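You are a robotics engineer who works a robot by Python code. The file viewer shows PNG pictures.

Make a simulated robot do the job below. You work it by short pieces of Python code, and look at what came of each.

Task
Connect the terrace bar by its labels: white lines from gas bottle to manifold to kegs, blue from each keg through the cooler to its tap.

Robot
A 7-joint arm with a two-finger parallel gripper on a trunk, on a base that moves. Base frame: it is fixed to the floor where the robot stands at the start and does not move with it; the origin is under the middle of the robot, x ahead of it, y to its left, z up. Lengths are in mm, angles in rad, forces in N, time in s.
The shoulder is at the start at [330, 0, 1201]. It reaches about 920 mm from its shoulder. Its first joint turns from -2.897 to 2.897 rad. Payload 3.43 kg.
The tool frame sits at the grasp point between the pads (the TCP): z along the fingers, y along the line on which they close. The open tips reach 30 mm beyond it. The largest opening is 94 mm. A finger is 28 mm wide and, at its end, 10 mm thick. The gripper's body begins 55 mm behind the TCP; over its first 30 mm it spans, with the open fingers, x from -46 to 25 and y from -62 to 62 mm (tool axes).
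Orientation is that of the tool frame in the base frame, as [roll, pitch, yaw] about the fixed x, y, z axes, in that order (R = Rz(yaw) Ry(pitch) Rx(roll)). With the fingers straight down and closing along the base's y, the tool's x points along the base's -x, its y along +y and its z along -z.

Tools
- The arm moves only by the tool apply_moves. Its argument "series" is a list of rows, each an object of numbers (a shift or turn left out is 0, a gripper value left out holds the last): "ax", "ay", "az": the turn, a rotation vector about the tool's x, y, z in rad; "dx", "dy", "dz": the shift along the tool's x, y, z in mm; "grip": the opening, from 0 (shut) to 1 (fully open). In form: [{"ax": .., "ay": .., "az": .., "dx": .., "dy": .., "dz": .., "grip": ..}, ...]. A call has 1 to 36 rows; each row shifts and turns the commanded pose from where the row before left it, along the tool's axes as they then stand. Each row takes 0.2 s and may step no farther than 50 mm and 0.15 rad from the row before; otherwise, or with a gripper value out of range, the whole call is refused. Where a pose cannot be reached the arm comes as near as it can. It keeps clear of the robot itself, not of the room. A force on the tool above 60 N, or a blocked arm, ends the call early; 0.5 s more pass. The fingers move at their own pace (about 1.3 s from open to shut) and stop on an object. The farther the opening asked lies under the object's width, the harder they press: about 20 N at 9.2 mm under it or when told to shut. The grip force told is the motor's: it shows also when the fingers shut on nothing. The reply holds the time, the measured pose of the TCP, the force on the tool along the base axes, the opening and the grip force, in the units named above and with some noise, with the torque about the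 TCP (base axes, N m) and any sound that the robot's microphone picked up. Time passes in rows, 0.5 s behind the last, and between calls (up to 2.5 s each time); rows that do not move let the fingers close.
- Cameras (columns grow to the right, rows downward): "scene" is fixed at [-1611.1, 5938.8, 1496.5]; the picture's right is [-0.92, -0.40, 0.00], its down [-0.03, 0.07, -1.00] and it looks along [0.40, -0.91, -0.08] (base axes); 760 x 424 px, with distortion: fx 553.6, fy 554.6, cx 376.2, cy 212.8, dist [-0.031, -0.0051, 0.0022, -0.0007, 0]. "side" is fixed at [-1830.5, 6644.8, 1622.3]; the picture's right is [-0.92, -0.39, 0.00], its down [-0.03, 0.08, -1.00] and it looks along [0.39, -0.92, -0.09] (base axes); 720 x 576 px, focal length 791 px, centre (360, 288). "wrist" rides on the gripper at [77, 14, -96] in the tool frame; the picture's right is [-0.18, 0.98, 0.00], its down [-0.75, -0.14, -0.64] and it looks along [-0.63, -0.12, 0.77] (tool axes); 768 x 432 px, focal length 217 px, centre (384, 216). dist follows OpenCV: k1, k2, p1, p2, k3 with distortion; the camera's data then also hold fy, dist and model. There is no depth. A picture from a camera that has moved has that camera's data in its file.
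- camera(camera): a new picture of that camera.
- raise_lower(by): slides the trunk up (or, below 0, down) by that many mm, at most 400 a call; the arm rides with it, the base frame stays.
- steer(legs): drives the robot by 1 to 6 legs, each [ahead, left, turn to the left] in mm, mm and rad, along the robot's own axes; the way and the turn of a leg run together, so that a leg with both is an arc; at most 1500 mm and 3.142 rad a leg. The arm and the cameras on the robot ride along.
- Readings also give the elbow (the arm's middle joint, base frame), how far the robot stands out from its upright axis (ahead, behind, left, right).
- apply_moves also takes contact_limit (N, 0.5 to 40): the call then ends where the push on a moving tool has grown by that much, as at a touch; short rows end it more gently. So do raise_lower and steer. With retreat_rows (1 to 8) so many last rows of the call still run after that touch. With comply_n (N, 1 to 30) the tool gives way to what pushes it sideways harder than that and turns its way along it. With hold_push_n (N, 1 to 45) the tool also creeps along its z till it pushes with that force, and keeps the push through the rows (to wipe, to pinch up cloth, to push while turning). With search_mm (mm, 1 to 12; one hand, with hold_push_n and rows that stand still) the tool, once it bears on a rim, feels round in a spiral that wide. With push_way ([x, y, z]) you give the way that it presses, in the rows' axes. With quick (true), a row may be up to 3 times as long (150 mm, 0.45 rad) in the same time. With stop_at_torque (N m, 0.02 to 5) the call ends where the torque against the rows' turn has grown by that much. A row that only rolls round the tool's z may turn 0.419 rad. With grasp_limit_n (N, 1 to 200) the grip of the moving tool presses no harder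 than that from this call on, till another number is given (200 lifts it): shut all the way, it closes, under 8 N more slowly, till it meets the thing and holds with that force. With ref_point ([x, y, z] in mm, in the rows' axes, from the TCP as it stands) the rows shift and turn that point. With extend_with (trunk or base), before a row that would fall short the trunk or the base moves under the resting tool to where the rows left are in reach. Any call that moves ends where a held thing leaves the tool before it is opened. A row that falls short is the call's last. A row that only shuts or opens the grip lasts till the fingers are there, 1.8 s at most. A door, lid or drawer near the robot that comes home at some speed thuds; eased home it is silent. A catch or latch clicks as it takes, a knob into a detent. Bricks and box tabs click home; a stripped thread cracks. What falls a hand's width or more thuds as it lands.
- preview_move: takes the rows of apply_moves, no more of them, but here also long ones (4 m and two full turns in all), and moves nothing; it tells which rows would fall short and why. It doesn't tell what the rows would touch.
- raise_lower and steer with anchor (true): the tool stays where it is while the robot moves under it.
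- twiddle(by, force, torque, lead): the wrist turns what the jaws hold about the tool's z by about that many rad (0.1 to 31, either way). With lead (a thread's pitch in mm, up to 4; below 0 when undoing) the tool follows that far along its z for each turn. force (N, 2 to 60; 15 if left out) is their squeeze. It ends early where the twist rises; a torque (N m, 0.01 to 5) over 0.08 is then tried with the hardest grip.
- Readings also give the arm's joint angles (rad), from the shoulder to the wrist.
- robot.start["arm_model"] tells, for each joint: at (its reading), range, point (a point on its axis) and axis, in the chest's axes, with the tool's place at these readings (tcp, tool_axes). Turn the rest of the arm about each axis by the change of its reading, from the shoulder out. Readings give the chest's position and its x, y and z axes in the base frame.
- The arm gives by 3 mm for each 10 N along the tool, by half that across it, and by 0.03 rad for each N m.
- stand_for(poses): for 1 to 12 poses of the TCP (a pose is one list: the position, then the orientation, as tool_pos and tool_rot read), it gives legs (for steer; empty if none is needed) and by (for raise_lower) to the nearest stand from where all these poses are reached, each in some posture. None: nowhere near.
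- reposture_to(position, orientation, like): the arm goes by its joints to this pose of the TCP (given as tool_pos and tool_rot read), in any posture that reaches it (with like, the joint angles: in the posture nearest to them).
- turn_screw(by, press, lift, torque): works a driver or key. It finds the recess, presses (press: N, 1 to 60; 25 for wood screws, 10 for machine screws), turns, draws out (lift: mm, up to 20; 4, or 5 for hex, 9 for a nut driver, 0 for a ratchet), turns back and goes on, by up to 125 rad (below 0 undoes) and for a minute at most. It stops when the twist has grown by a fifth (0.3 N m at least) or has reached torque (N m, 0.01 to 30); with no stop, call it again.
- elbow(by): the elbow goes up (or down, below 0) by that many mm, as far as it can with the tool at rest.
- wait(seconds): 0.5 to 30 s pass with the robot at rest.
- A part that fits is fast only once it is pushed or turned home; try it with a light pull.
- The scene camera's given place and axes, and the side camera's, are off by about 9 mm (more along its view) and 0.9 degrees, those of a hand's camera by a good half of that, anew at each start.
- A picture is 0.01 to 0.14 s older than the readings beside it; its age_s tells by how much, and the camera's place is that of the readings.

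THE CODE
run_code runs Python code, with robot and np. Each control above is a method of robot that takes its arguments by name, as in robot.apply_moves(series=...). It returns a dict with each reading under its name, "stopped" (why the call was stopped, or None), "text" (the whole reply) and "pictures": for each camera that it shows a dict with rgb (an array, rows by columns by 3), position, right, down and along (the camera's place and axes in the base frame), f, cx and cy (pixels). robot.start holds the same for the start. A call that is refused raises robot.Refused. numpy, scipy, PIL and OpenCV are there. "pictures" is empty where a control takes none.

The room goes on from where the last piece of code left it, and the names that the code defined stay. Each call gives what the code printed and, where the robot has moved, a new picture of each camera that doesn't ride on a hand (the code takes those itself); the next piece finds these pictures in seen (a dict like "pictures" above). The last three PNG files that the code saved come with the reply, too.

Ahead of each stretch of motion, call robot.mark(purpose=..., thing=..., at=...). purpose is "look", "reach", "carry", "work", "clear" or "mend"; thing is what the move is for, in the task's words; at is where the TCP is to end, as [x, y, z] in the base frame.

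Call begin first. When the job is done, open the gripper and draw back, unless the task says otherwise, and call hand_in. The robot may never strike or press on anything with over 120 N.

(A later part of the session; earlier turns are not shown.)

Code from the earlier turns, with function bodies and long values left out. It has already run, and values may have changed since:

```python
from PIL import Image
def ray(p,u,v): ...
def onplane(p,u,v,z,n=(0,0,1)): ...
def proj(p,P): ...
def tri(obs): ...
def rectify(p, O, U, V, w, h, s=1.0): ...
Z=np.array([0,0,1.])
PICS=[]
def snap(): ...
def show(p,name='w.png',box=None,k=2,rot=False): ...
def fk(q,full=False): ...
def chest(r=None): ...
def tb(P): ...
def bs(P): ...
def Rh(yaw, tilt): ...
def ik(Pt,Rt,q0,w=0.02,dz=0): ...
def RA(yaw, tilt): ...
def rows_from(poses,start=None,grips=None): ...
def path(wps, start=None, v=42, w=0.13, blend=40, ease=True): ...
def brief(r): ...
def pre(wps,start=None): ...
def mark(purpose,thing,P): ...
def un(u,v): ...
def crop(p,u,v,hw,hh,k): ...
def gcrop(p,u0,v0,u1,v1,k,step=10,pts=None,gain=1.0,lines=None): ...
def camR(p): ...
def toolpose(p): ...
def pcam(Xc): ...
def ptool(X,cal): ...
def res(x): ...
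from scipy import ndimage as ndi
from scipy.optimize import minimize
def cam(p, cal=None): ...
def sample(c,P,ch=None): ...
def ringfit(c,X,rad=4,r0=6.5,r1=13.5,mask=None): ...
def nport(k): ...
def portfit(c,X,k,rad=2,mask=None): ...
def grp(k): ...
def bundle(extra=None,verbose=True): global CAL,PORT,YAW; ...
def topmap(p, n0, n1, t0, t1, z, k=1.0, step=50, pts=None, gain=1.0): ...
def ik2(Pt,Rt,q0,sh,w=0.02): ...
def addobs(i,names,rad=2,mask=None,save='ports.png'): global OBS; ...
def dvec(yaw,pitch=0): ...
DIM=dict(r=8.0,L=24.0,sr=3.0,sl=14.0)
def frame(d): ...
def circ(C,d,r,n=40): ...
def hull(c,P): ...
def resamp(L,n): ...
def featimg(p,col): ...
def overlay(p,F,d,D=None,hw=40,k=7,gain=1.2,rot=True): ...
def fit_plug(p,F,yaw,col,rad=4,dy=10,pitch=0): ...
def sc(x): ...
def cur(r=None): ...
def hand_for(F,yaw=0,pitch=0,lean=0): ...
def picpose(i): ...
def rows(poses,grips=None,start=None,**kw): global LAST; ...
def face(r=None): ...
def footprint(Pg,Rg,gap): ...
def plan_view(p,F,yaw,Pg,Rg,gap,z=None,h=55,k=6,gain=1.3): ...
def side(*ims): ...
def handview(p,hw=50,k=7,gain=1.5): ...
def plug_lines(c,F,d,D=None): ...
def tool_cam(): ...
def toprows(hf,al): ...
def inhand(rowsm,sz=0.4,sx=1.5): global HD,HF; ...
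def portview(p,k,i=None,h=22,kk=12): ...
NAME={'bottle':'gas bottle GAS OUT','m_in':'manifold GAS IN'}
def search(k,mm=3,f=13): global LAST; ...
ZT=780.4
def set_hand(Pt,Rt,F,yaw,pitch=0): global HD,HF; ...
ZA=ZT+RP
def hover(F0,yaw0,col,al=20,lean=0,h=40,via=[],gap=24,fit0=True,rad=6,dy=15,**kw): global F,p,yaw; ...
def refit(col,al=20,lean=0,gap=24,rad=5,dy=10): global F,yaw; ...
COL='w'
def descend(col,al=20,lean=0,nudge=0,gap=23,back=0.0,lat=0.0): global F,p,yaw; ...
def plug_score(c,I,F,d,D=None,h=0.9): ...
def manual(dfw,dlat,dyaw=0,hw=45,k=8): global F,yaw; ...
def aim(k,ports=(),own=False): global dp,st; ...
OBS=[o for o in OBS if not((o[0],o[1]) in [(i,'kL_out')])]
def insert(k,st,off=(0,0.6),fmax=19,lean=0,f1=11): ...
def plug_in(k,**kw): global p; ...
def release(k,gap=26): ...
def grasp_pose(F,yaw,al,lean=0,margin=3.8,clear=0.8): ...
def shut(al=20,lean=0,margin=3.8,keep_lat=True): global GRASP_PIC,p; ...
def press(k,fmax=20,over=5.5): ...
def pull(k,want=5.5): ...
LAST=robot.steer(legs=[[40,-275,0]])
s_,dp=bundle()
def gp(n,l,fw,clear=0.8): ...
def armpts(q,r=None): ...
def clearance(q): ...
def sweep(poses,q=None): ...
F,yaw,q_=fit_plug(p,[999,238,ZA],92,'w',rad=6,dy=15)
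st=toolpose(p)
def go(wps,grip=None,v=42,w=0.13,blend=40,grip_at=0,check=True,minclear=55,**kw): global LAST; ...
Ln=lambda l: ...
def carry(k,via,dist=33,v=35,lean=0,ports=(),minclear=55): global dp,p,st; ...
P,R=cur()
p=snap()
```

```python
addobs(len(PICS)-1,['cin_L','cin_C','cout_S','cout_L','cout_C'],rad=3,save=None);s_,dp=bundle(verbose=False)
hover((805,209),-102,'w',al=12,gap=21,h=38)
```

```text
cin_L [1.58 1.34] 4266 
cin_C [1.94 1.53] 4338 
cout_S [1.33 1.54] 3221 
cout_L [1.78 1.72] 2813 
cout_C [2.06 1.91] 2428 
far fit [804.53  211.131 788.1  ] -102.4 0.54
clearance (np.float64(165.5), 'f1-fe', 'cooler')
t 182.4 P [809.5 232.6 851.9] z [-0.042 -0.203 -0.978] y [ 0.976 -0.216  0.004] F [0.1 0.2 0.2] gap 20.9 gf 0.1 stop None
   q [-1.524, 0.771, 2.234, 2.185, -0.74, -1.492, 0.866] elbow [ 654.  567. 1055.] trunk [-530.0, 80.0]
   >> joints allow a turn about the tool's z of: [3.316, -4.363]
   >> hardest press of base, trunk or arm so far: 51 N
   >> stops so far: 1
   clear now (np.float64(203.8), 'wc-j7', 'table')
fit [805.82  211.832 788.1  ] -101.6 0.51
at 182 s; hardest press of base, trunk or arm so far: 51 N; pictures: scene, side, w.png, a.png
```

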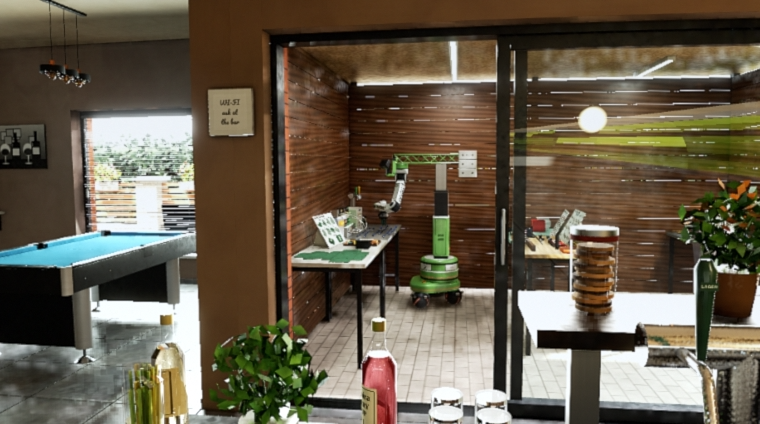

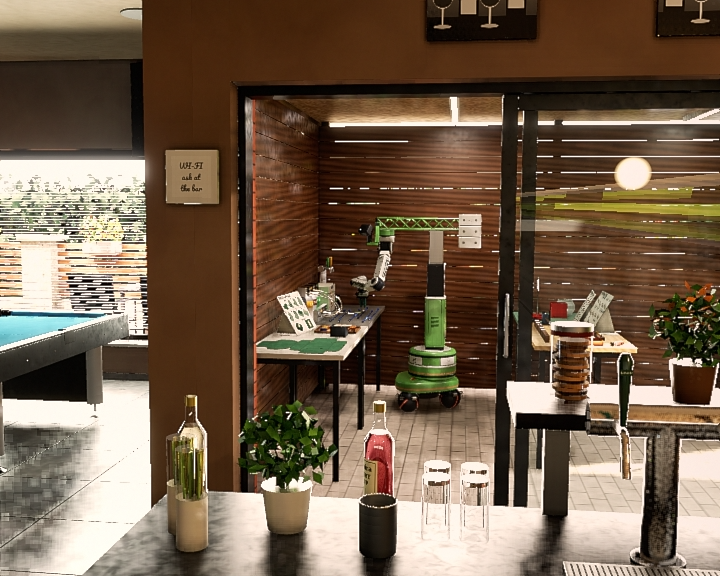

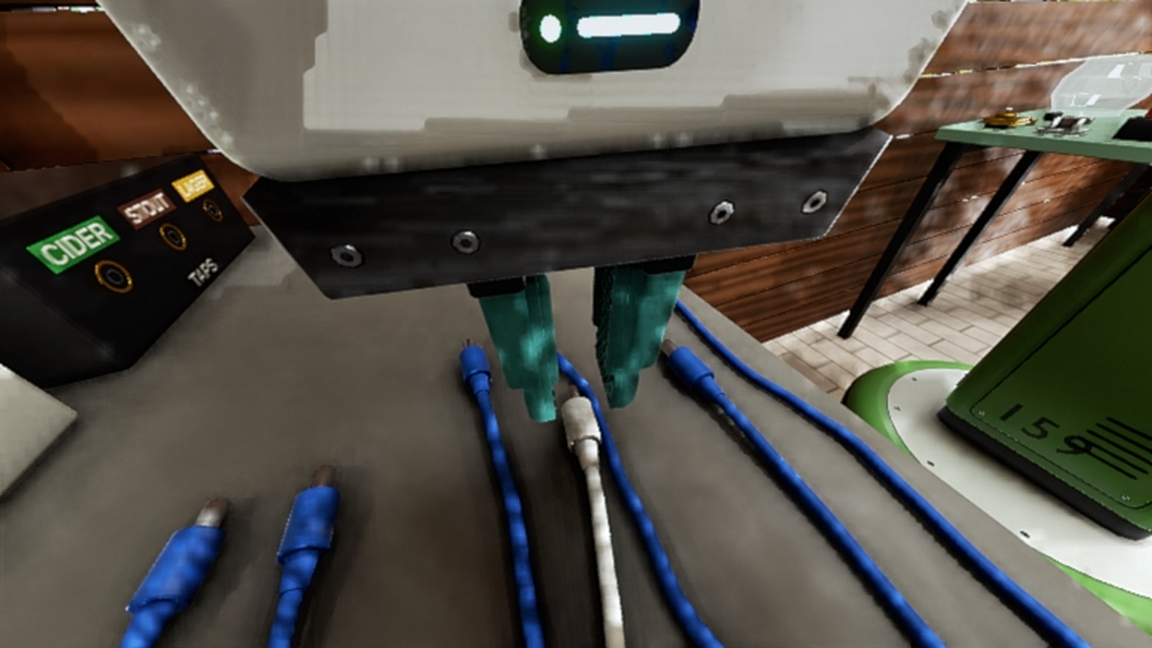

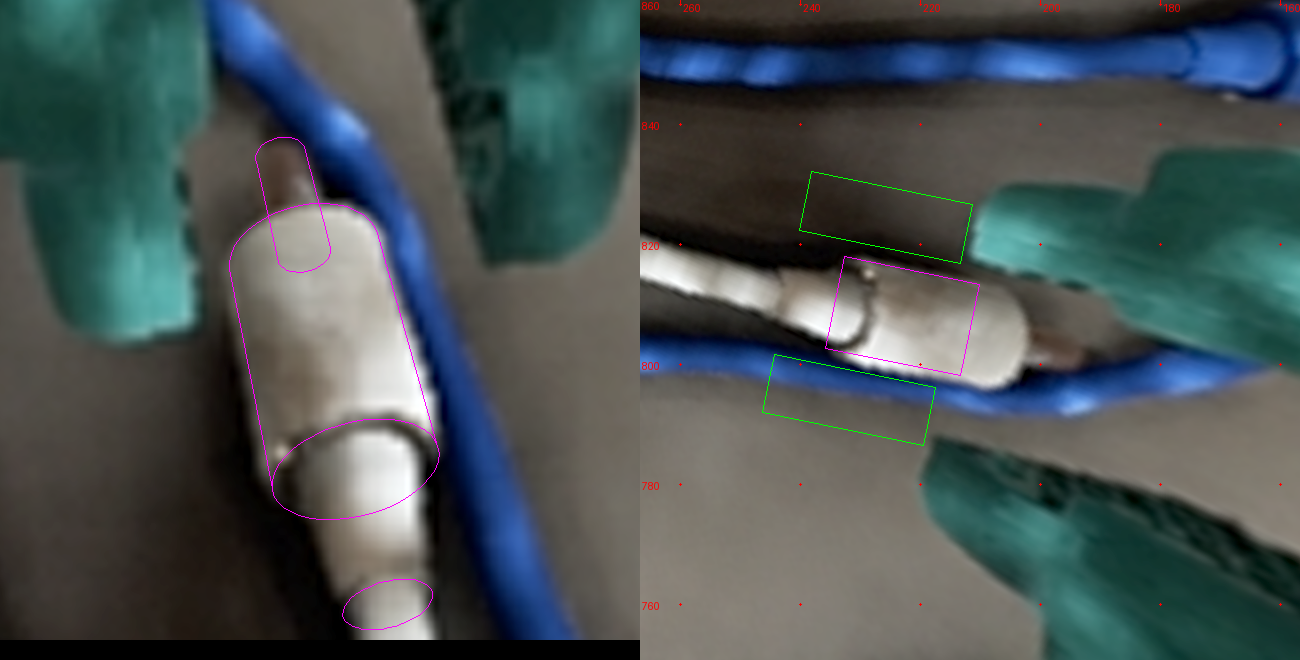

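```python
addobs(len(PICS)-1,['t_C','t_S','t_L'],rad=5,save='ports.png');s_,dp=bundle(verbose=False);print({k:np.round(v,1) for k,v in PORT.items() if k[0]=='t'},dp[len(PICS)-1])
st=toolpose(p);Fq=F.copy();y0=yaw
def lane(fr,h,fw,ex=0):
    y=y0+(-95-y0)*fr;C=Fq-dvec(y0)*18;C=C+np.array([(824.5-C[0])*fr+ex,0,0])
    P_,R_=grasp_pose(C+dvec(y)*(18+fw),y,12,margin=4.3);return P_+Z*h,R_
ps=[lane(0,26,3),lane(0,15,4),lane(0,8.5,4),lane(.1,6.1,4),lane(.4,6.1,3),lane(.7,6.1,2),lane(1,6.1,0,2.5),lane(1,6.1,-1,2.5),lane(1,5.8,-2),lane(1,3.5,-2),lane(1,1.5,-2),lane(1,0,-2)]
rows(ps,start=st,contact_limit=4.5)
p=snap();F,yaw,q_=fit_plug(p,[822,Fq[1]+3,ZA],-95,'w',rad=7,dy=15);print(q_);manual(0,0,0)
```

```text
t_C [2.32 1.58] 400 
t_S [2.74 1.63] 229 
t_L [-0.13 -2.03] 33 
{'t_C': array([1071.5,    2.6,  831.5]), 't_L': array([1071.4, -155.6,  831.5]), 't_S': array([1071.4,  -76.9,  831.5])} [-0.201 -0.094 -0.131  0.    -0.     0.   ]
t 186.0 P [824.1 238.5 813.1] z [-0.02  -0.204 -0.979] y [ 0.996 -0.087 -0.003] F [-1.4 -0.2 -0.3] gap 20.9 gf 0.0 stop None
   q [-1.576, 0.733, 2.271, 2.07, -0.691, -1.41, 0.834] elbow [ 642.  558. 1042.] trunk [-530.0, 80.0]
   >> joints allow a turn about the tool's z of: [3.316, -4.189]
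   >> hardest press of base, trunk or arm so far: 51 N
   >> stops so far: 1
0.2460428774356842
[821.466 218.006 788.1  ] -97.47297464159328 FN 21.1 FZ 25.2 lat -1.4
at 186 s; hardest press of base, trunk or arm so far: 51 N; pictures: scene, side, ports.png, b.png
```

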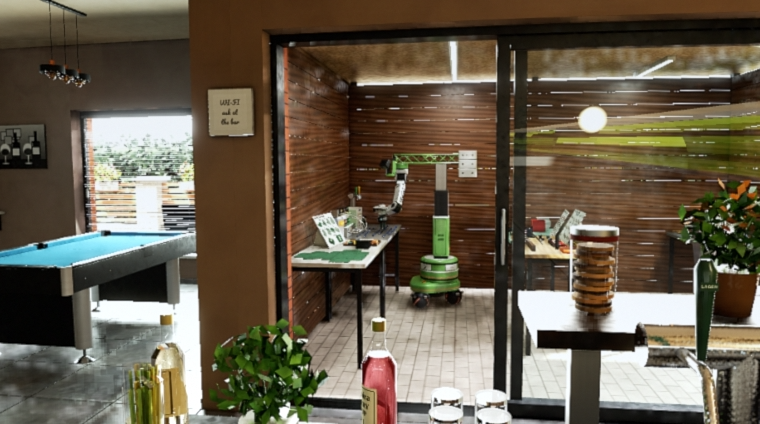

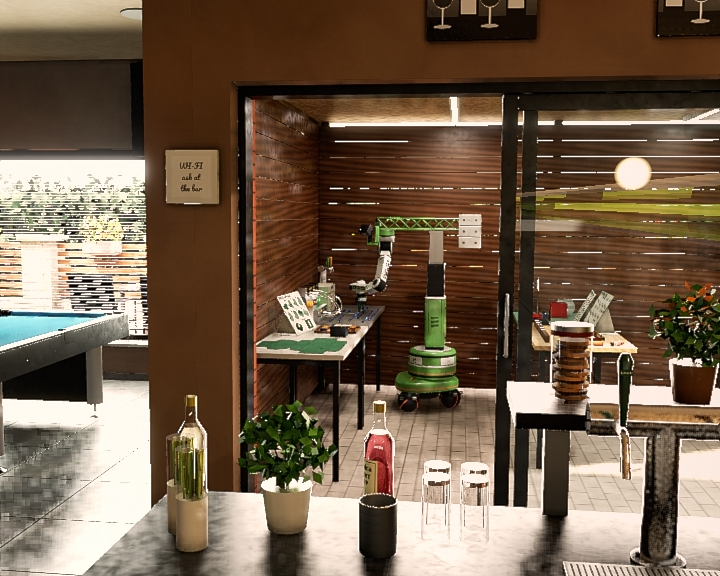

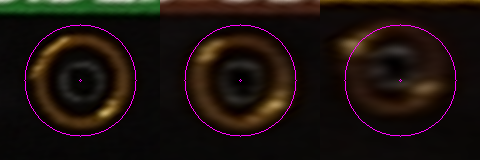

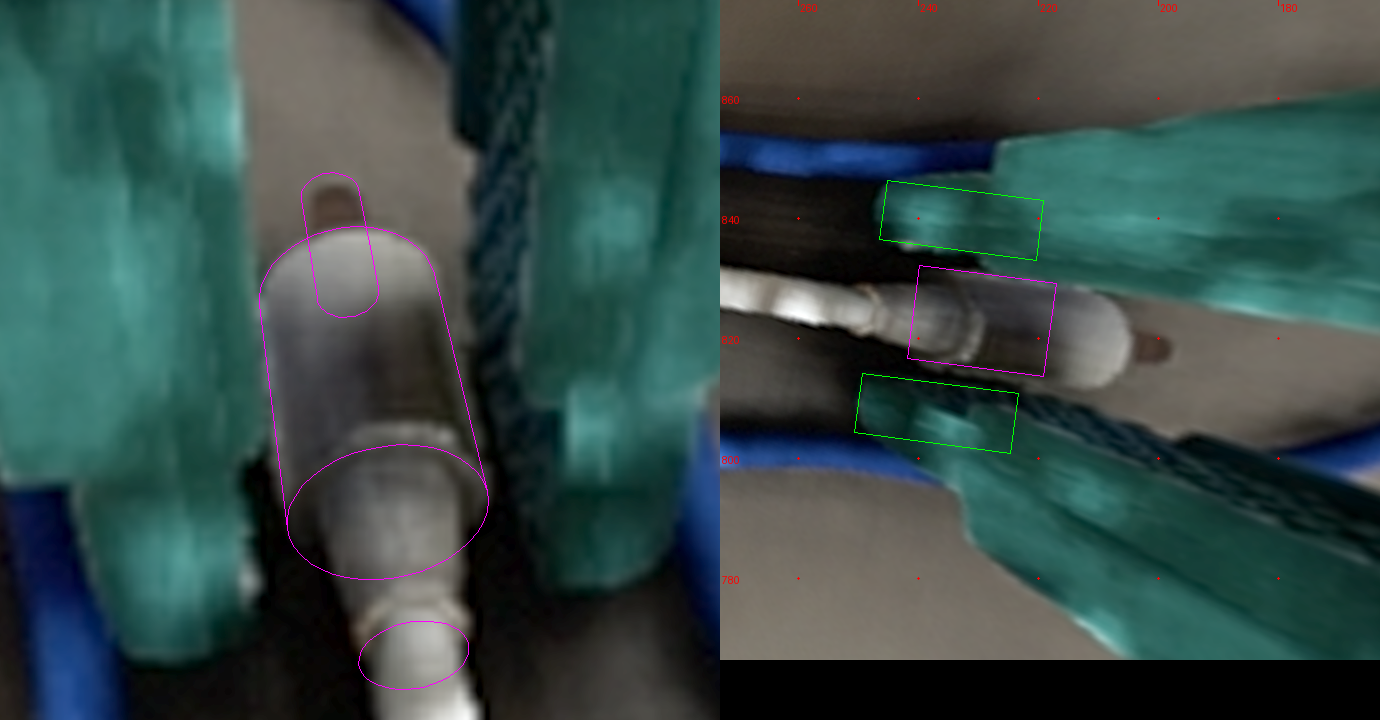

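```python
ib=len(PICS)-2
OBS=[o for o in OBS if not(o[0]==ib and o[1]=='t_L')];s_,dp=bundle(verbose=False);print({k:np.round(v,1) for k,v in PORT.items() if k[0]=='t'})
shut(al=12,margin=4.5)
```

```text
{'t_C': array([1072. ,    1.8,  831.2]), 't_L': array([1071.8, -156.3,  831.2]), 't_S': array([1071.9,  -77.8,  831.2])}
shift [ 0.432  3.294 -0.   ]
t 186.8 P [825.7 241.4 812.6] z [-0.02  -0.204 -0.979] y [ 0.996 -0.087 -0.003] F [ 0.2 -0.6 -0.3] gap 13.9 gf 19.5 stop None
   q [-1.578, 0.74, 2.269, 2.068, -0.696, -1.405, 0.84] elbow [ 643.  558. 1044.] trunk [-530.0, 80.0]
   >> joints allow a turn about the tool's z of: [3.316, -4.189]
   >> hardest press of base, trunk or arm so far: 51 N
   >> stops so far: 1
hand [-18.796  -0.3    29.642] alpha 11.6 FN 24.4 margin 4.6 FZ 25.2
model rows [206.509 181.159 160.793]
at 187 s; hardest press of base, trunk or arm so far: 51 N; pictures: scene, side, a.png
```

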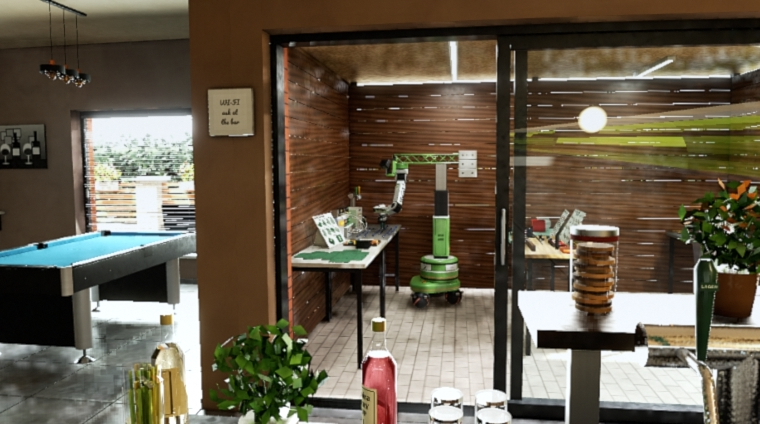

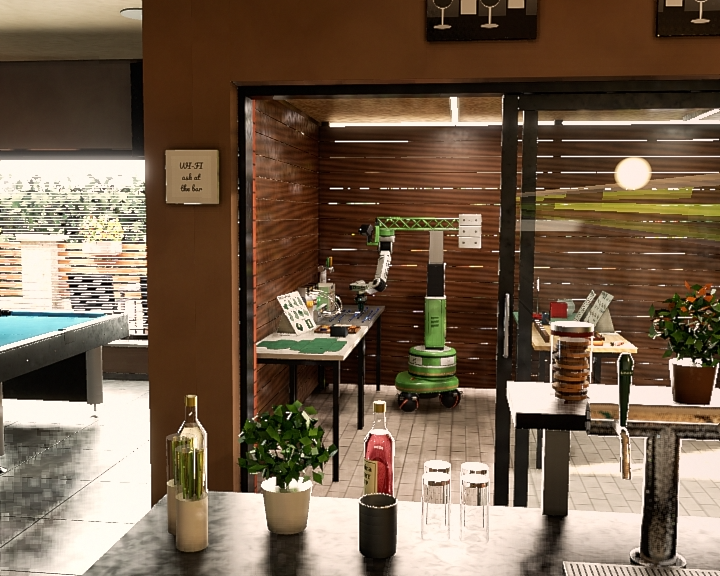

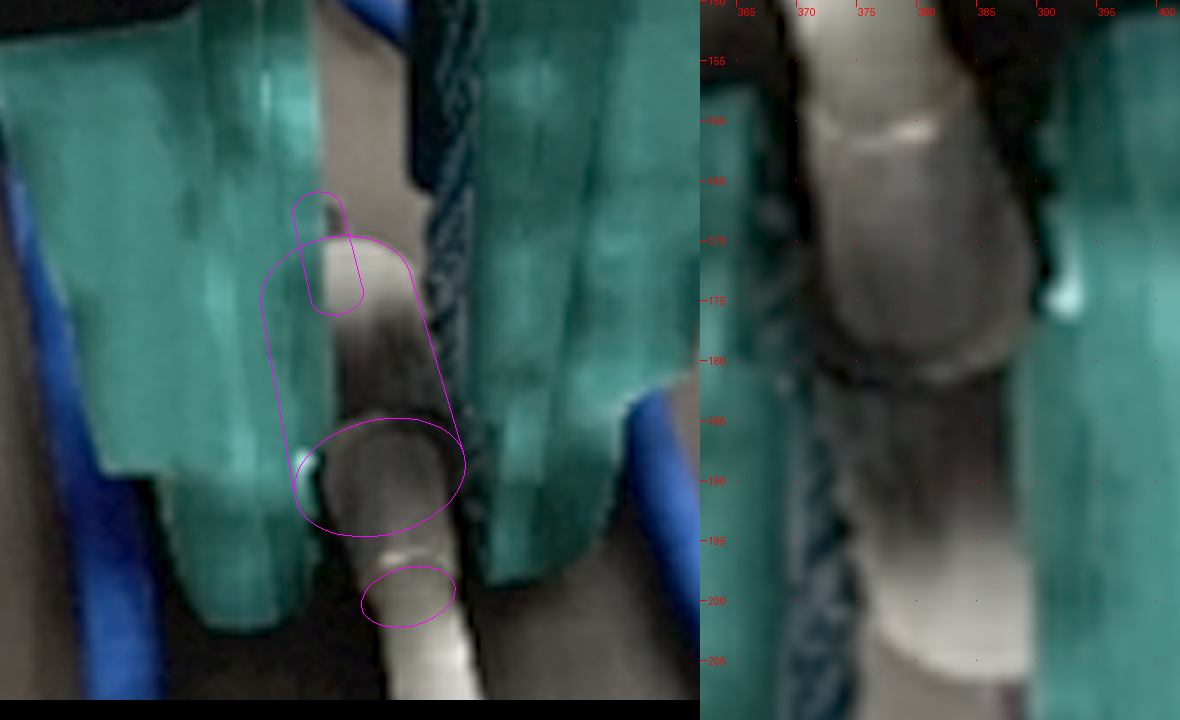

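```python
inhand([206.7,182.3,162.3],sz=0.7);HF[1]=0.1
P,R=cur()
carry('kC_gas',[(P+[3,15,50],R),(np.array([920,400,980.]),RA(-55,13)),(np.array([1035,515,1030.]),RA(-8,13))],ports=['kS_out'])
```

```text
fwd,up,nose down [ 0.002 -0.023  1.807] res [ 0.001  0.026 -0.023]
alpha 13.4 FN 25.2 margin 4.6
home clearance (np.float64(117.3), 'wc-j7', 'kegs')
clearance (np.float64(130.9), 'wc-j7', 'kegs')
t 190.8 P [1096.2  538.2 1027.3] z [ 0.234 -0.004 -0.972] y [-0.001  1.    -0.004] F [-0.1 -0.8 -0.2] gap 13.8 gf 20.5 stop None
   q [-1.279, 0.969, 1.187, 1.635, -0.923, -1.686, -0.126] elbow [ 738.  616. 1137.] trunk [-530.0, 80.0]
   >> joints allow a turn about the tool's z of: [3.316, -3.142]
   >> hardest press of base, trunk or arm so far: 51 N
   >> stops so far: 1
   clear now (np.float64(131.5), 'wc-j7', 'kegs')
kS_out [-0.63  0.14] 1655 
kC_gas [1154.834  535.135 1002.862] face-port [-33.748   2.824   0.304] dir [ 1.    -0.    -0.001] dp [-0.132  0.282  0.02  -0.     0.    -0.   ]
model rows [206.706 182.334 162.288]
at 191 s; hardest press of base, trunk or arm so far: 51 N; pictures: scene, side, w.png, a.png
```

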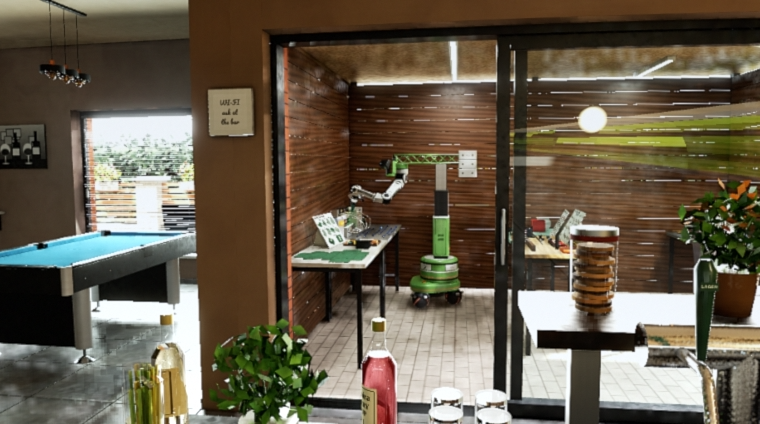

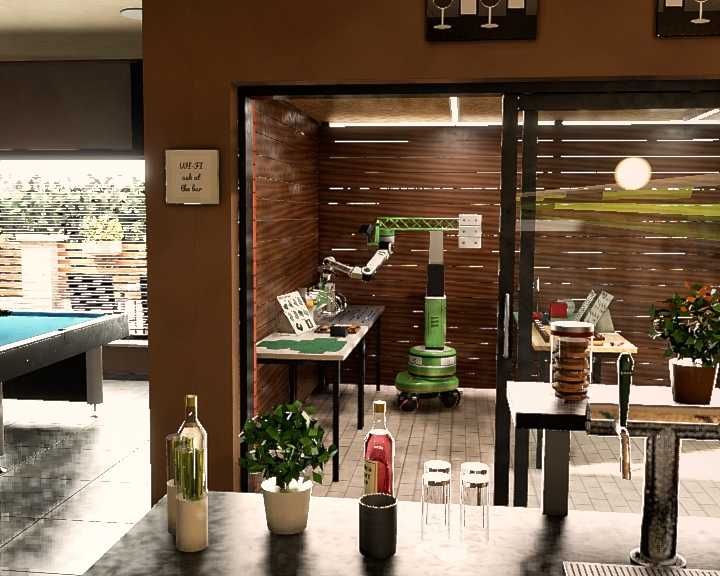

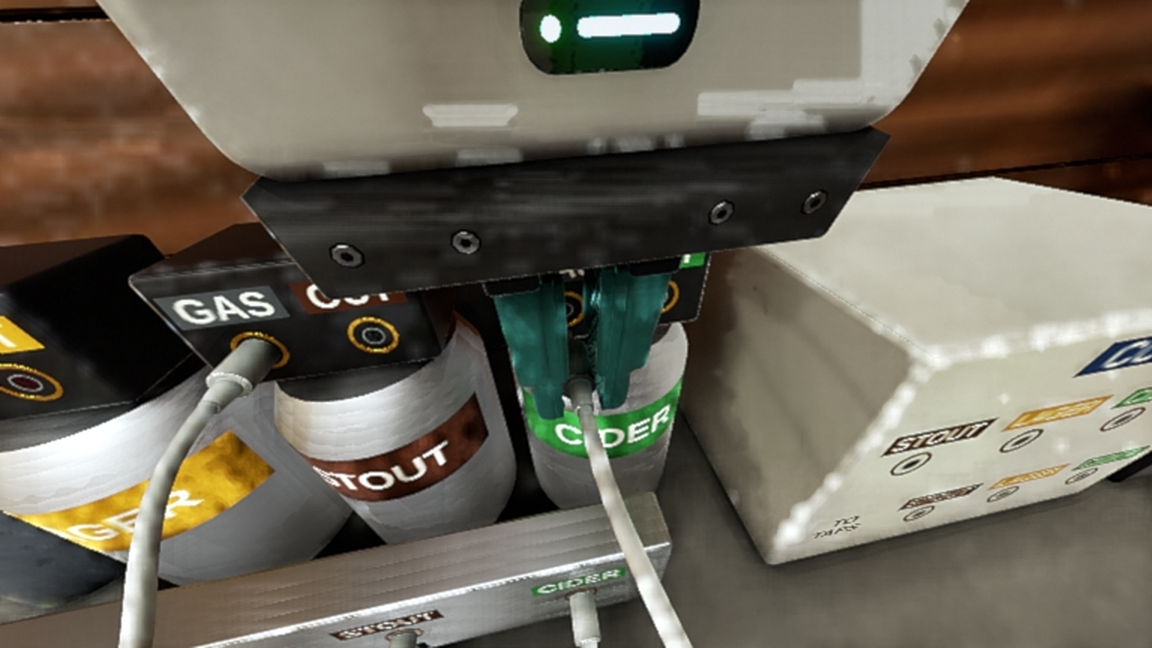

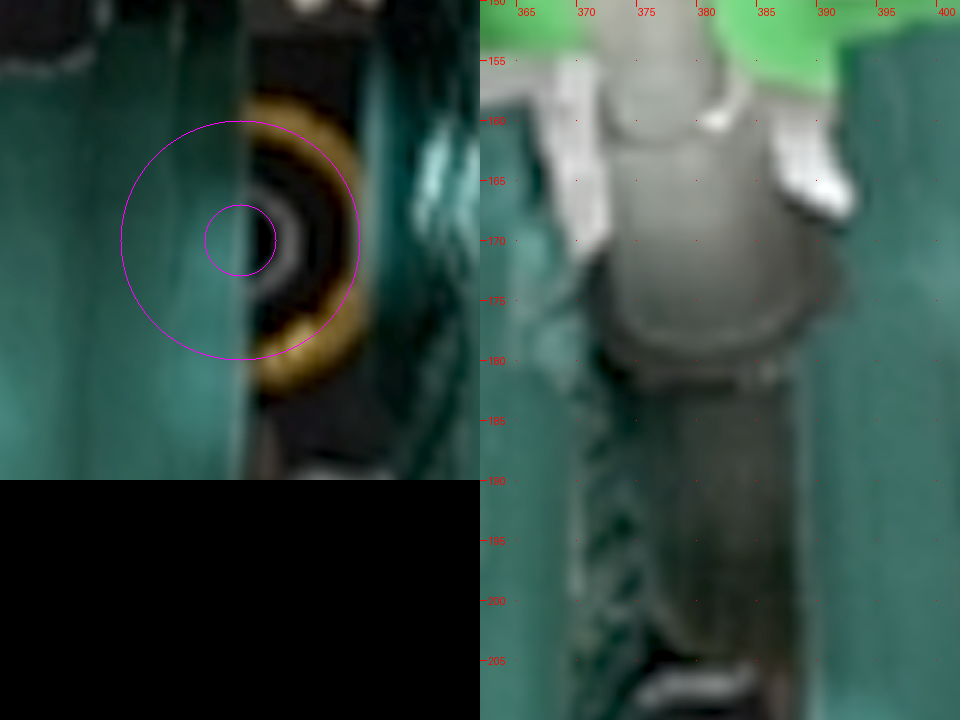

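```python
plug_in('kC_gas',off=(-0.3,0.4))
```

```text
t 193.7 P [1124.7  533.9 1026.8] z [ 0.229  0.009 -0.973] y [-0.005  1.     0.008] F [-6.2  2.8 -0.1] gap 13.8 gf 19.9 stop None
   q [-1.19, 0.997, 1.159, 1.538, -0.911, -1.667, -0.124] elbow [ 765.  606. 1144.] trunk [-530.0, 80.0]
   >> joints allow a turn about the tool's z of: [3.316, -3.316]
   >> hardest press of base, trunk or arm so far: 51 N
   >> stops so far: 1
stage 1: face [-5.1 -0.8 -0.6]
t 195.3 P [1130.7  535.9 1026.1] z [ 0.223  0.002 -0.975] y [0.002 1.    0.003] F [-14.5  -0.8   1.8] gap 13.8 gf 19.9 stop None
   q [-1.171, 1.005, 1.15, 1.506, -0.915, -1.663, -0.112] elbow [ 772.  605. 1149.] trunk [-530.0, 80.0]
   >> joints allow a turn about the tool's z of: [3.316, -3.316]
   >> heard: snap
   >> hardest press of base, trunk or arm so far: 51 N
   >> stops so far: 1
stage 2: face [ 0.8  0.8 -1.5]
t 196.2 P [1129.9  535.6 1028.1] z [ 0.24   0.008 -0.971] y [-0.002  1.     0.007] F [ 7.5  2.2 -2.3] gap 13.8 gf 20.0 stop None
   q [-1.183, 0.995, 1.152, 1.529, -0.906, -1.653, -0.115] elbow [ 769.  607. 1147.] trunk [-530.0, 80.0]
   >> mean force: [5.99, 3.67, -3.25]
   >> joints allow a turn about the tool's z of: [3.316, -3.316]
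   >> hardest press of base, trunk or arm so far: 51 N
   >> stops so far: 1
pull 7.5 face [0.5 0.8 0.9]
OK [-0.769 -0.446  1.444]
at 196 s; hardest press of base, trunk or arm so far: 51 N; pictures: scene, side, b.png
```

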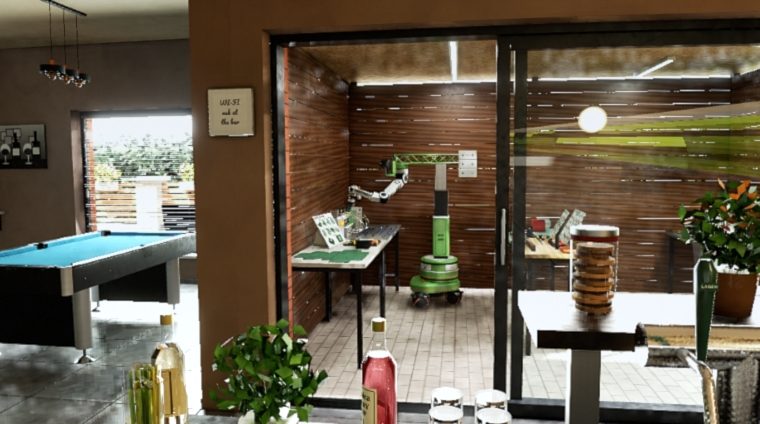

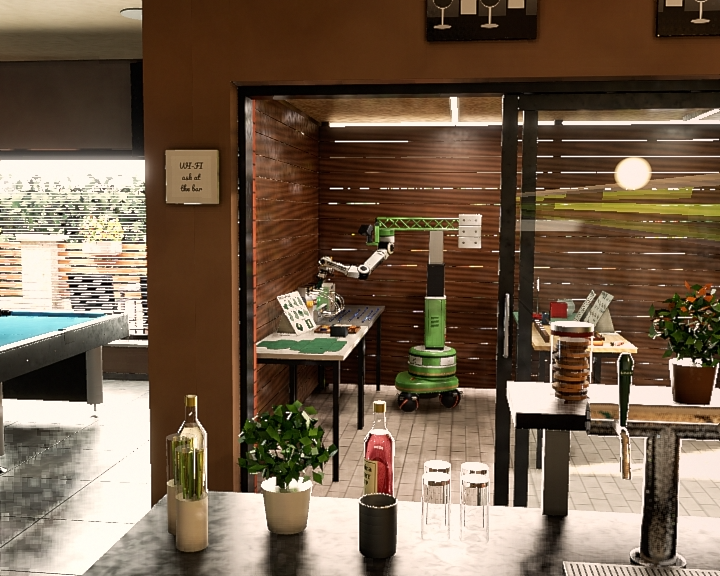

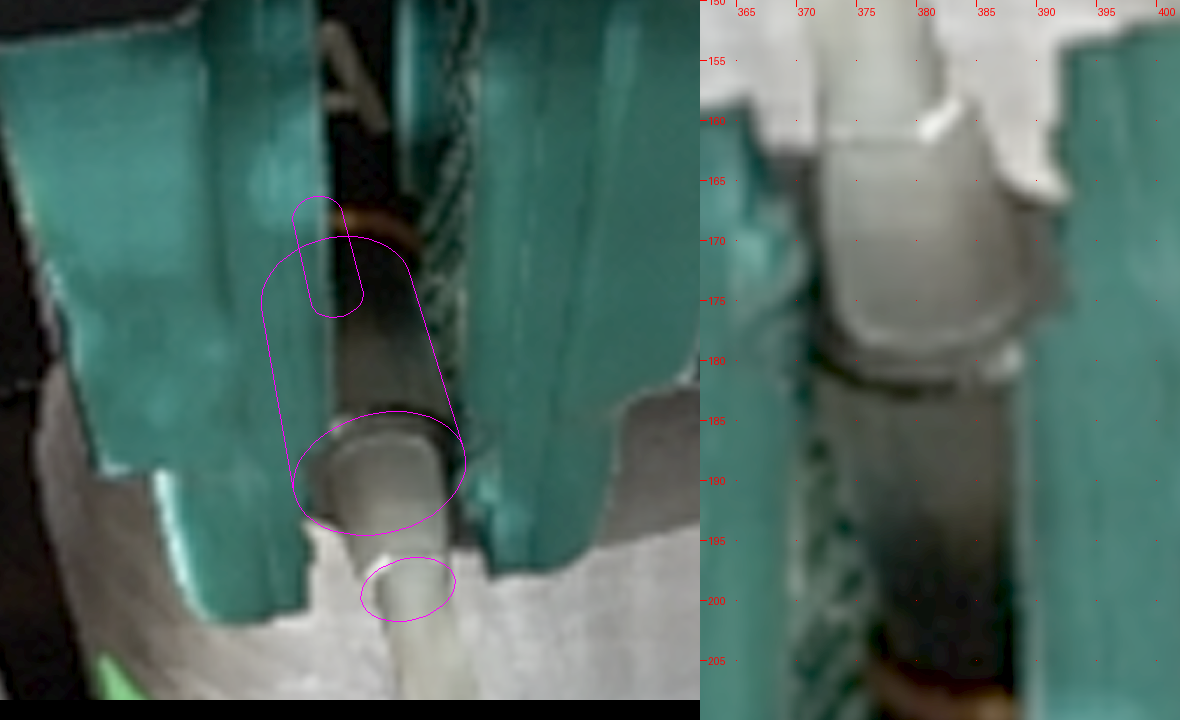

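```python
release('kC_gas');P,R=cur()
COL='b'
mark('reach','blue line (cooler to LAGER tap), first plug',(972,235,820))
go([(P+[-15,0,55],R),((990,440,1085),RA(-35,18)),((935,335,975),RA(-85,21))])
p=snap();show(p,rot=True,k=1.5)
for l in (0,3,6):
    Pg,Rg=grasp_pose([972,205,ZA],-95,21,lean=l);print(l,sweep(path([(Pg+[0,0,40],Rg),(Pg,Rg)])))
# size of the blue plug, from several views of one that has not moved
views=[PICS[j] for j in range(len(PICS)) if abs(toolpose(PICS[j])[0][0]-1019.2)<3 and abs(toolpose(PICS[j])[0][1]-213)<3][:1]+[PICS[ib],p]
cs=[cam(w) for w in views];Is=[featimg(w,'b') for w in views]
def sc(x): return -sum(plug_score(c,I,[x[0],x[1],ZT+x[3]],dvec(x[2]),dict(DIM,r=x[3],L=x[4])) for c,I in zip(cs[:2],Is[:2]))
x0=np.array([928.5,205,-92,8,25.])
o=minimize(sc,x0,method='Nelder-Mead',options=dict(initial_simplex=x0+np.vstack([np.zeros(5),np.diag([2,3,3,.5,1])]),maxfev=1500));print(o.x,o.fun)
D=dict(DIM,r=o.x[3],L=o.x[4],sr=4.2,sl=15)
Image.fromarray(np.hstack([overlay(w,[o.x[0],o.x[1],ZT+o.x[3]],dvec(o.x[2]),D,40,8) for w in views[:2]])).save('a.png')
```

```text
t 197.1 P [1130.3  534.6 1026.9] z [ 0.237  0.006 -0.972] y [-0.001  1.     0.006] F [0.9 0.6 0.3] gap 25.8 gf 0.0 stop None
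   q [-1.182, 0.995, 1.15, 1.525, -0.906, -1.656, -0.115] elbow [ 770.  604. 1144.] trunk [-530.0, 80.0]
   >> joints allow a turn about the tool's z of: [3.316, -3.316]
   >> hardest press of base, trunk or arm so far: 51 N
   >> stops so far: 1
clearance (np.float64(127.2), 'wc-j7', 'kegs')
t 200.5 P [933.  335.3 975.5] z [ 0.028 -0.36  -0.933] y [ 0.996  0.084 -0.002] F [-0.4  0.1  0.5] gap 25.8 gf 0.0 stop None
   q [-1.503, 0.88, 1.689, 2.084, -1.199, -1.581, 0.897] elbow [ 671.  605. 1095.] trunk [-530.0, 80.0]
   >> joints allow a turn about the tool's z of: [2.269, -4.014]
   >> hardest press of base, trunk or arm so far: 51 N
   >> stops so far: 1
   clear now (np.float64(170.8), 'wc-j7', 'cooler')
0 ((np.float64(59.4), 'fe-wc', 'cooler'), array([-1.191,  0.679,  1.782,  1.636, -0.993, -1.319,  1.119]))
3 ((np.float64(69.9), 'f1-fe', 'cooler'), array([-1.237,  0.674,  1.815,  1.676, -0.957, -1.286,  1.122]))
6 ((np.float64(80.7), 'fe-wc', 'cooler'), array([-1.282,  0.671,  1.85 ,  1.715, -0.923, -1.25 ,  1.126]))
[927.544 210.434 -93.164   8.353  22.958] -0.6813324689865112
at 201 s; hardest press of base, trunk or arm so far: 51 N; pictures: scene, side, w.png, a.png
```

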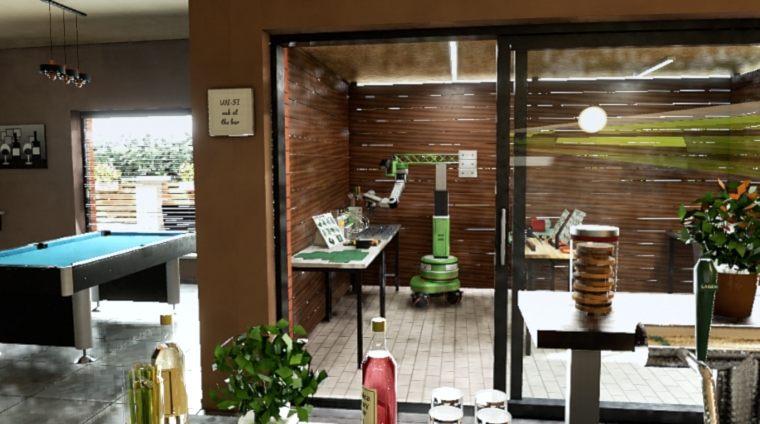

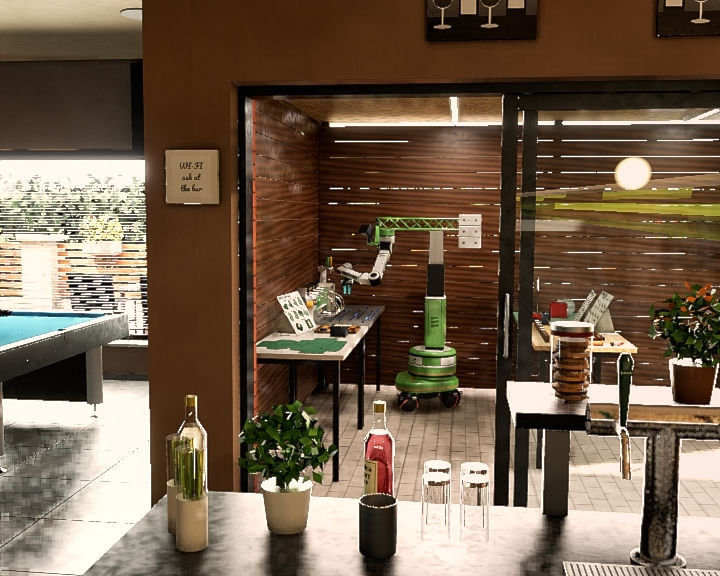

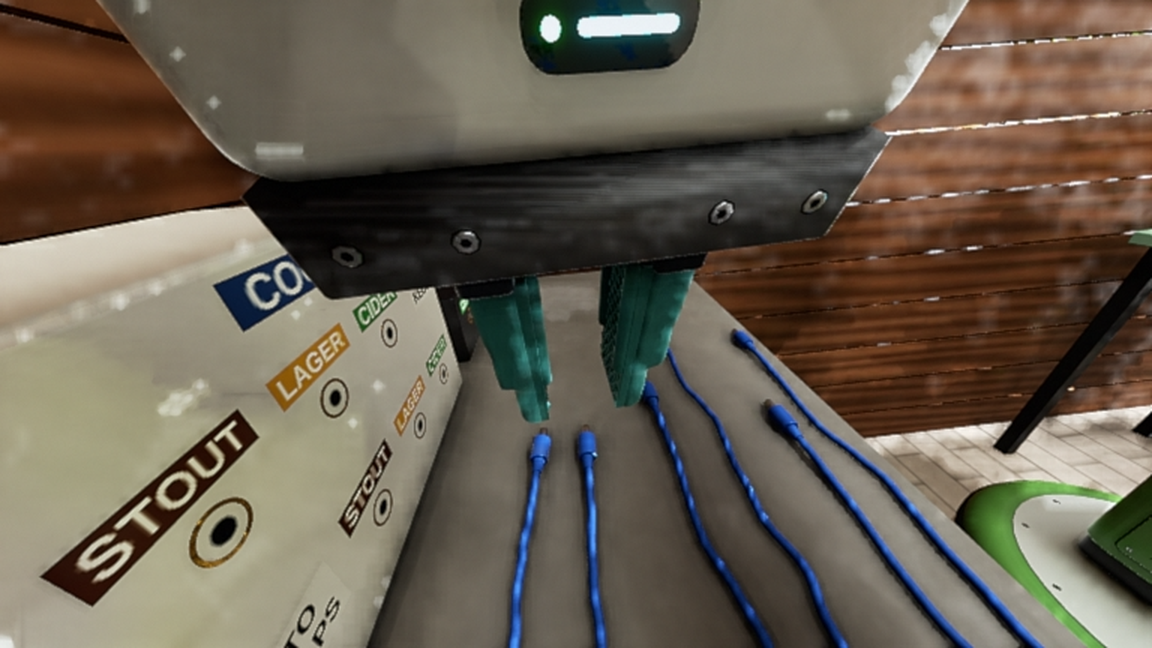

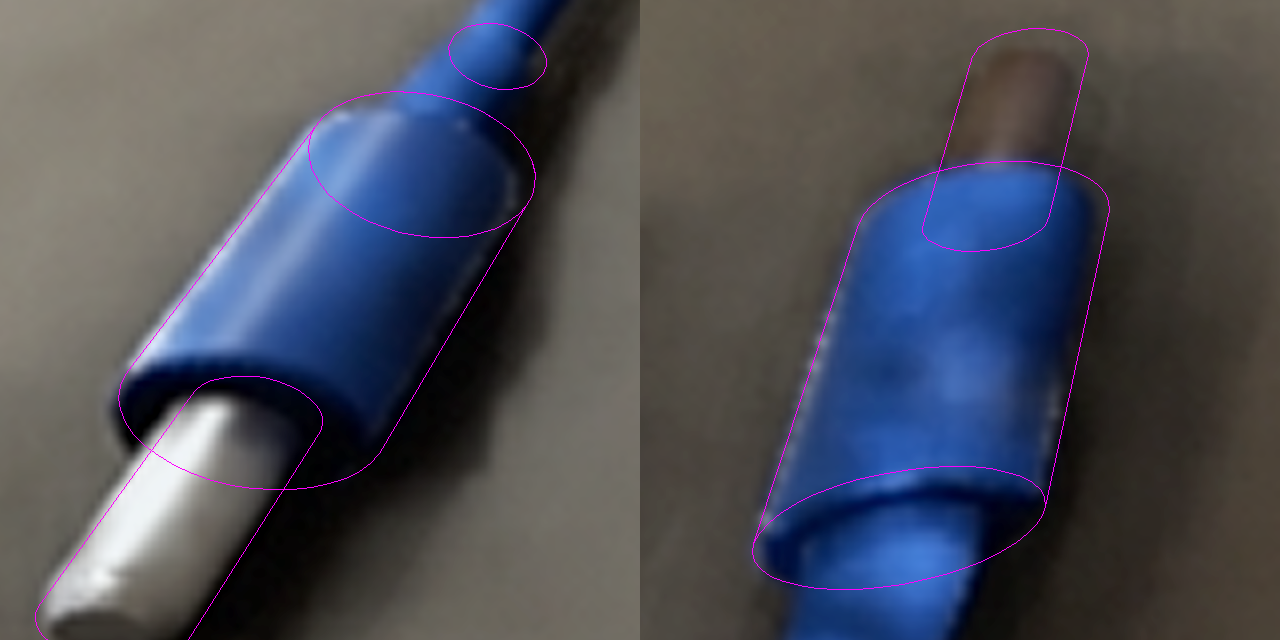

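```python
DIM.update(sr=4.0)
addobs(len(PICS)-1,['cin_S','cin_L','cout_S','cout_L'],rad=3,save=None);s_,dp=bundle(verbose=False)
hover((971,208),-96,'b',al=21,lean=1.5,gap=24)
Pg,Rg=grasp_pose(F,yaw,21,1.5);print(sweep([(Pg,Rg)]))
```

```text
cin_S [0.06 1.25] 4289 
cin_L [0.46 1.14] 3391 
cout_S [0.59 1.71] 2714 
cout_L [0.75 1.4 ] 1845 
far fit [970.301 205.491 788.1  ] -100.2 0.63
clearance (np.float64(56.2), 'f1-fe', 'cooler')
t 202.4 P [976.2 230.2 855. ] z [-0.039 -0.357 -0.933] y [ 0.985 -0.173  0.025] F [-0.9 -0.  -0.7] gap 24.1 gf 0.0 stop None
   q [-1.166, 0.731, 1.745, 1.726, -1.038, -1.388, 1.133] elbow [ 746.  534. 1054.] trunk [-530.0, 80.0]
   >> joints allow a turn about the tool's z of: [2.094, -4.712]
   >> hardest press of base, trunk or arm so far: 51 N
   >> stops so far: 1
   clear now (np.float64(55.7), 'fe-wc', 'cooler')
fit [970.773 205.364 788.1  ] -93.3 0.5
((np.float64(69.7), 'fe-wc', 'cooler'), array([-1.233,  0.672,  1.809,  1.67 , -0.962, -1.299,  1.091]))
at 202 s; hardest press of base, trunk or arm so far: 51 N; pictures: scene, side, w.png, a.png
```

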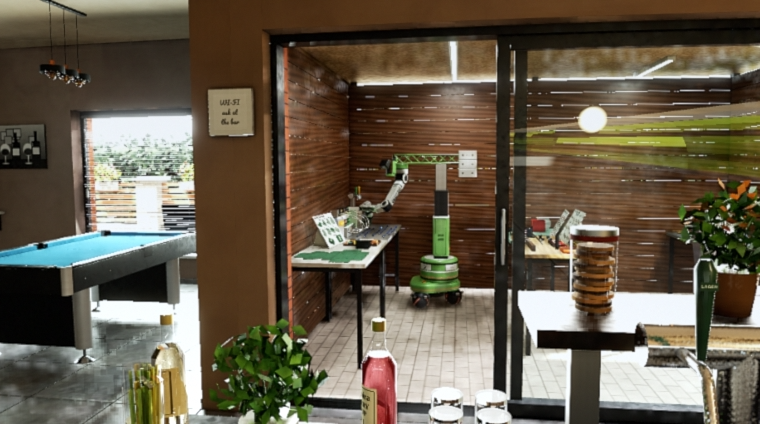

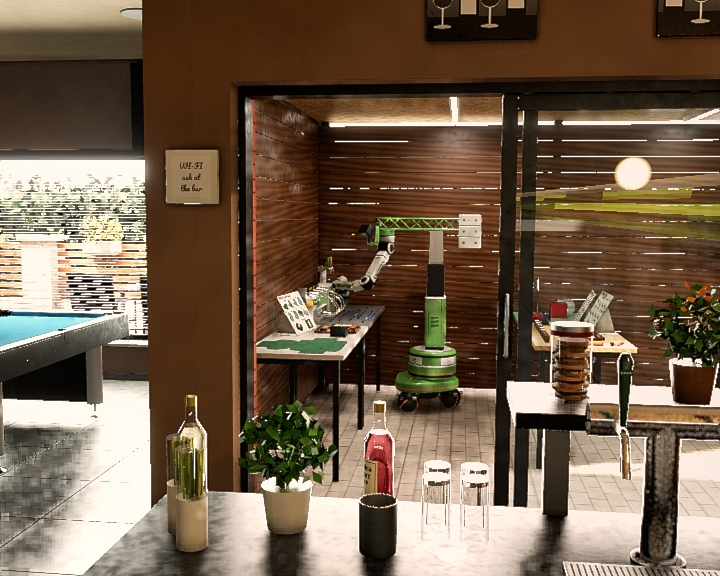

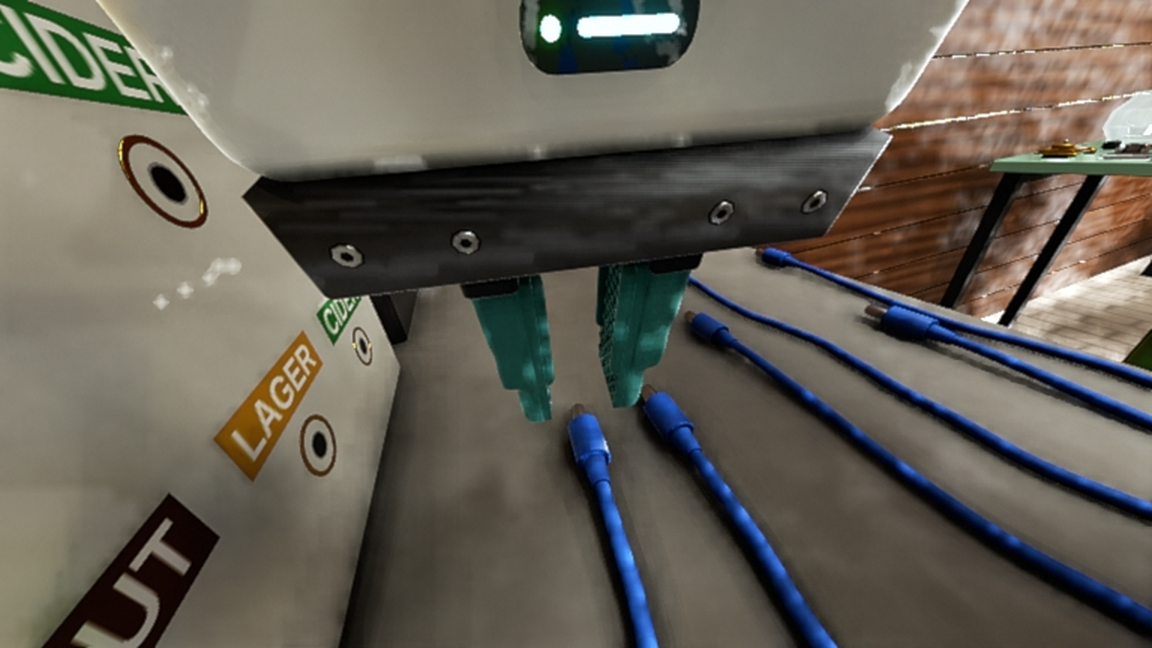

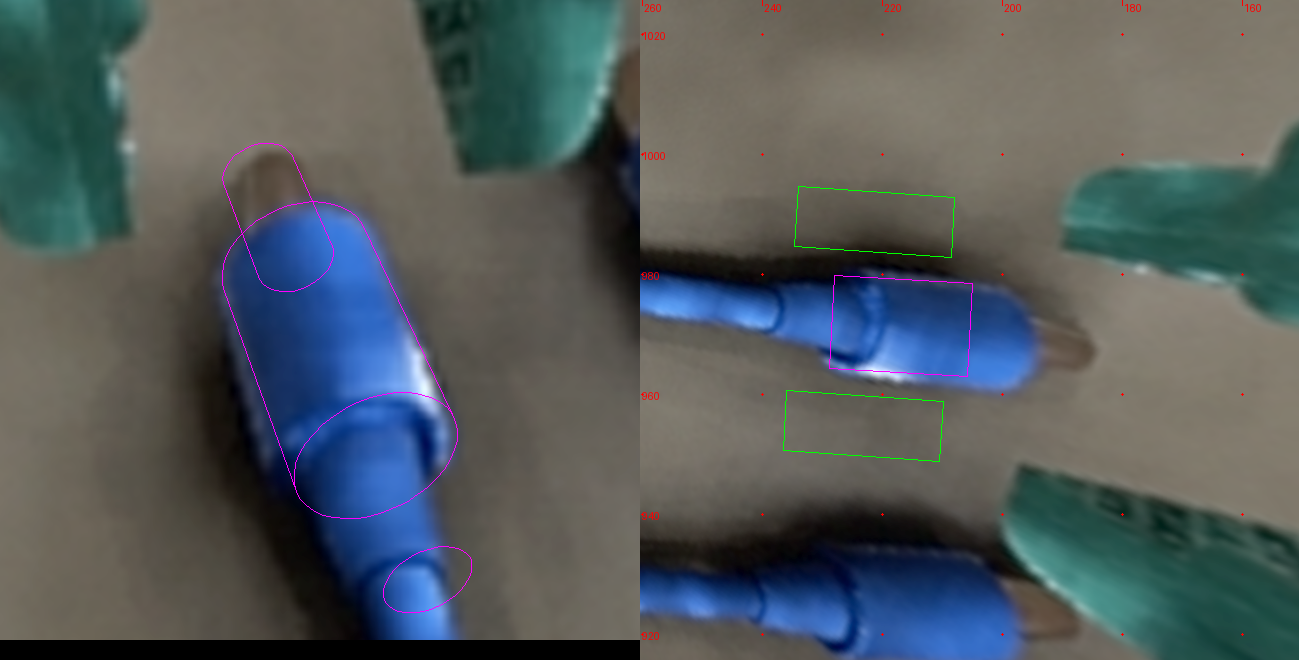

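```python
def featimg(p,col):
    a=p['rgb'].astype('f4')
    if col=='w': return np.sqrt(a.min(2)+10)*12
    return (np.sqrt(np.clip(a[...,2]-a[...,0]+20,1,None))*12,-np.sqrt(a[...,0]+10)*14)
_ps_old=plug_score
def plug_score(c,I,F,d,D=None,h=0.9):
    if not isinstance(I,tuple): return _ps_old(c,I,F,d,D,h)
    D=D or DIM;F=np.array(F,float);d=np.array(d,float)
    v=np.array(c['position'])-F;u=v-d*(v@d);u/=np.linalg.norm(u);s=np.cross(d,u)
    g=lambda J,X: ndi.map_coordinates(J,[X[:,1],X[:,0]],order=1)
    ax=np.r_[np.linspace(2,23,10),np.linspace(27,37,6),np.linspace(39,47,4)];rr=np.r_[np.full(10,D['r']+.3),np.linspace(5.6,4.3,6),np.full(4,3.2)]
    C=F-d*ax[:,None];w=h*0.75*np.linalg.norm(v)/150;sc=0
    for sg in (1,-1):
        sc+=np.mean(np.tanh((g(I[0],proj(c,C+sg*s*(rr[:,None]-w*1.3))[0])-g(I[0],proj(c,C+sg*s*(rr[:,None]+w*1.3))[0]))/90))
    an=np.linspace(-0.9,0.9,12);A=F+D['r']*(np.cos(an)[:,None]*u+np.sin(an)[:,None]*s)
    if v@d<0:
        sc+=0.8*np.mean(np.tanh((g(I[1],proj(c,A-d*w*1.3)[0])-g(I[1],proj(c,A+d*w*1.3)[0]))/70))
    return sc/2.8
yaw=-97;refit('b',21,1.5,24,rad=3,dy=5)
```

```text
fit [970.845 207.04  788.1  ] -97.1 0.49
at 202 s; hardest press of base, trunk or arm so far: 51 N; pictures: a.png
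```

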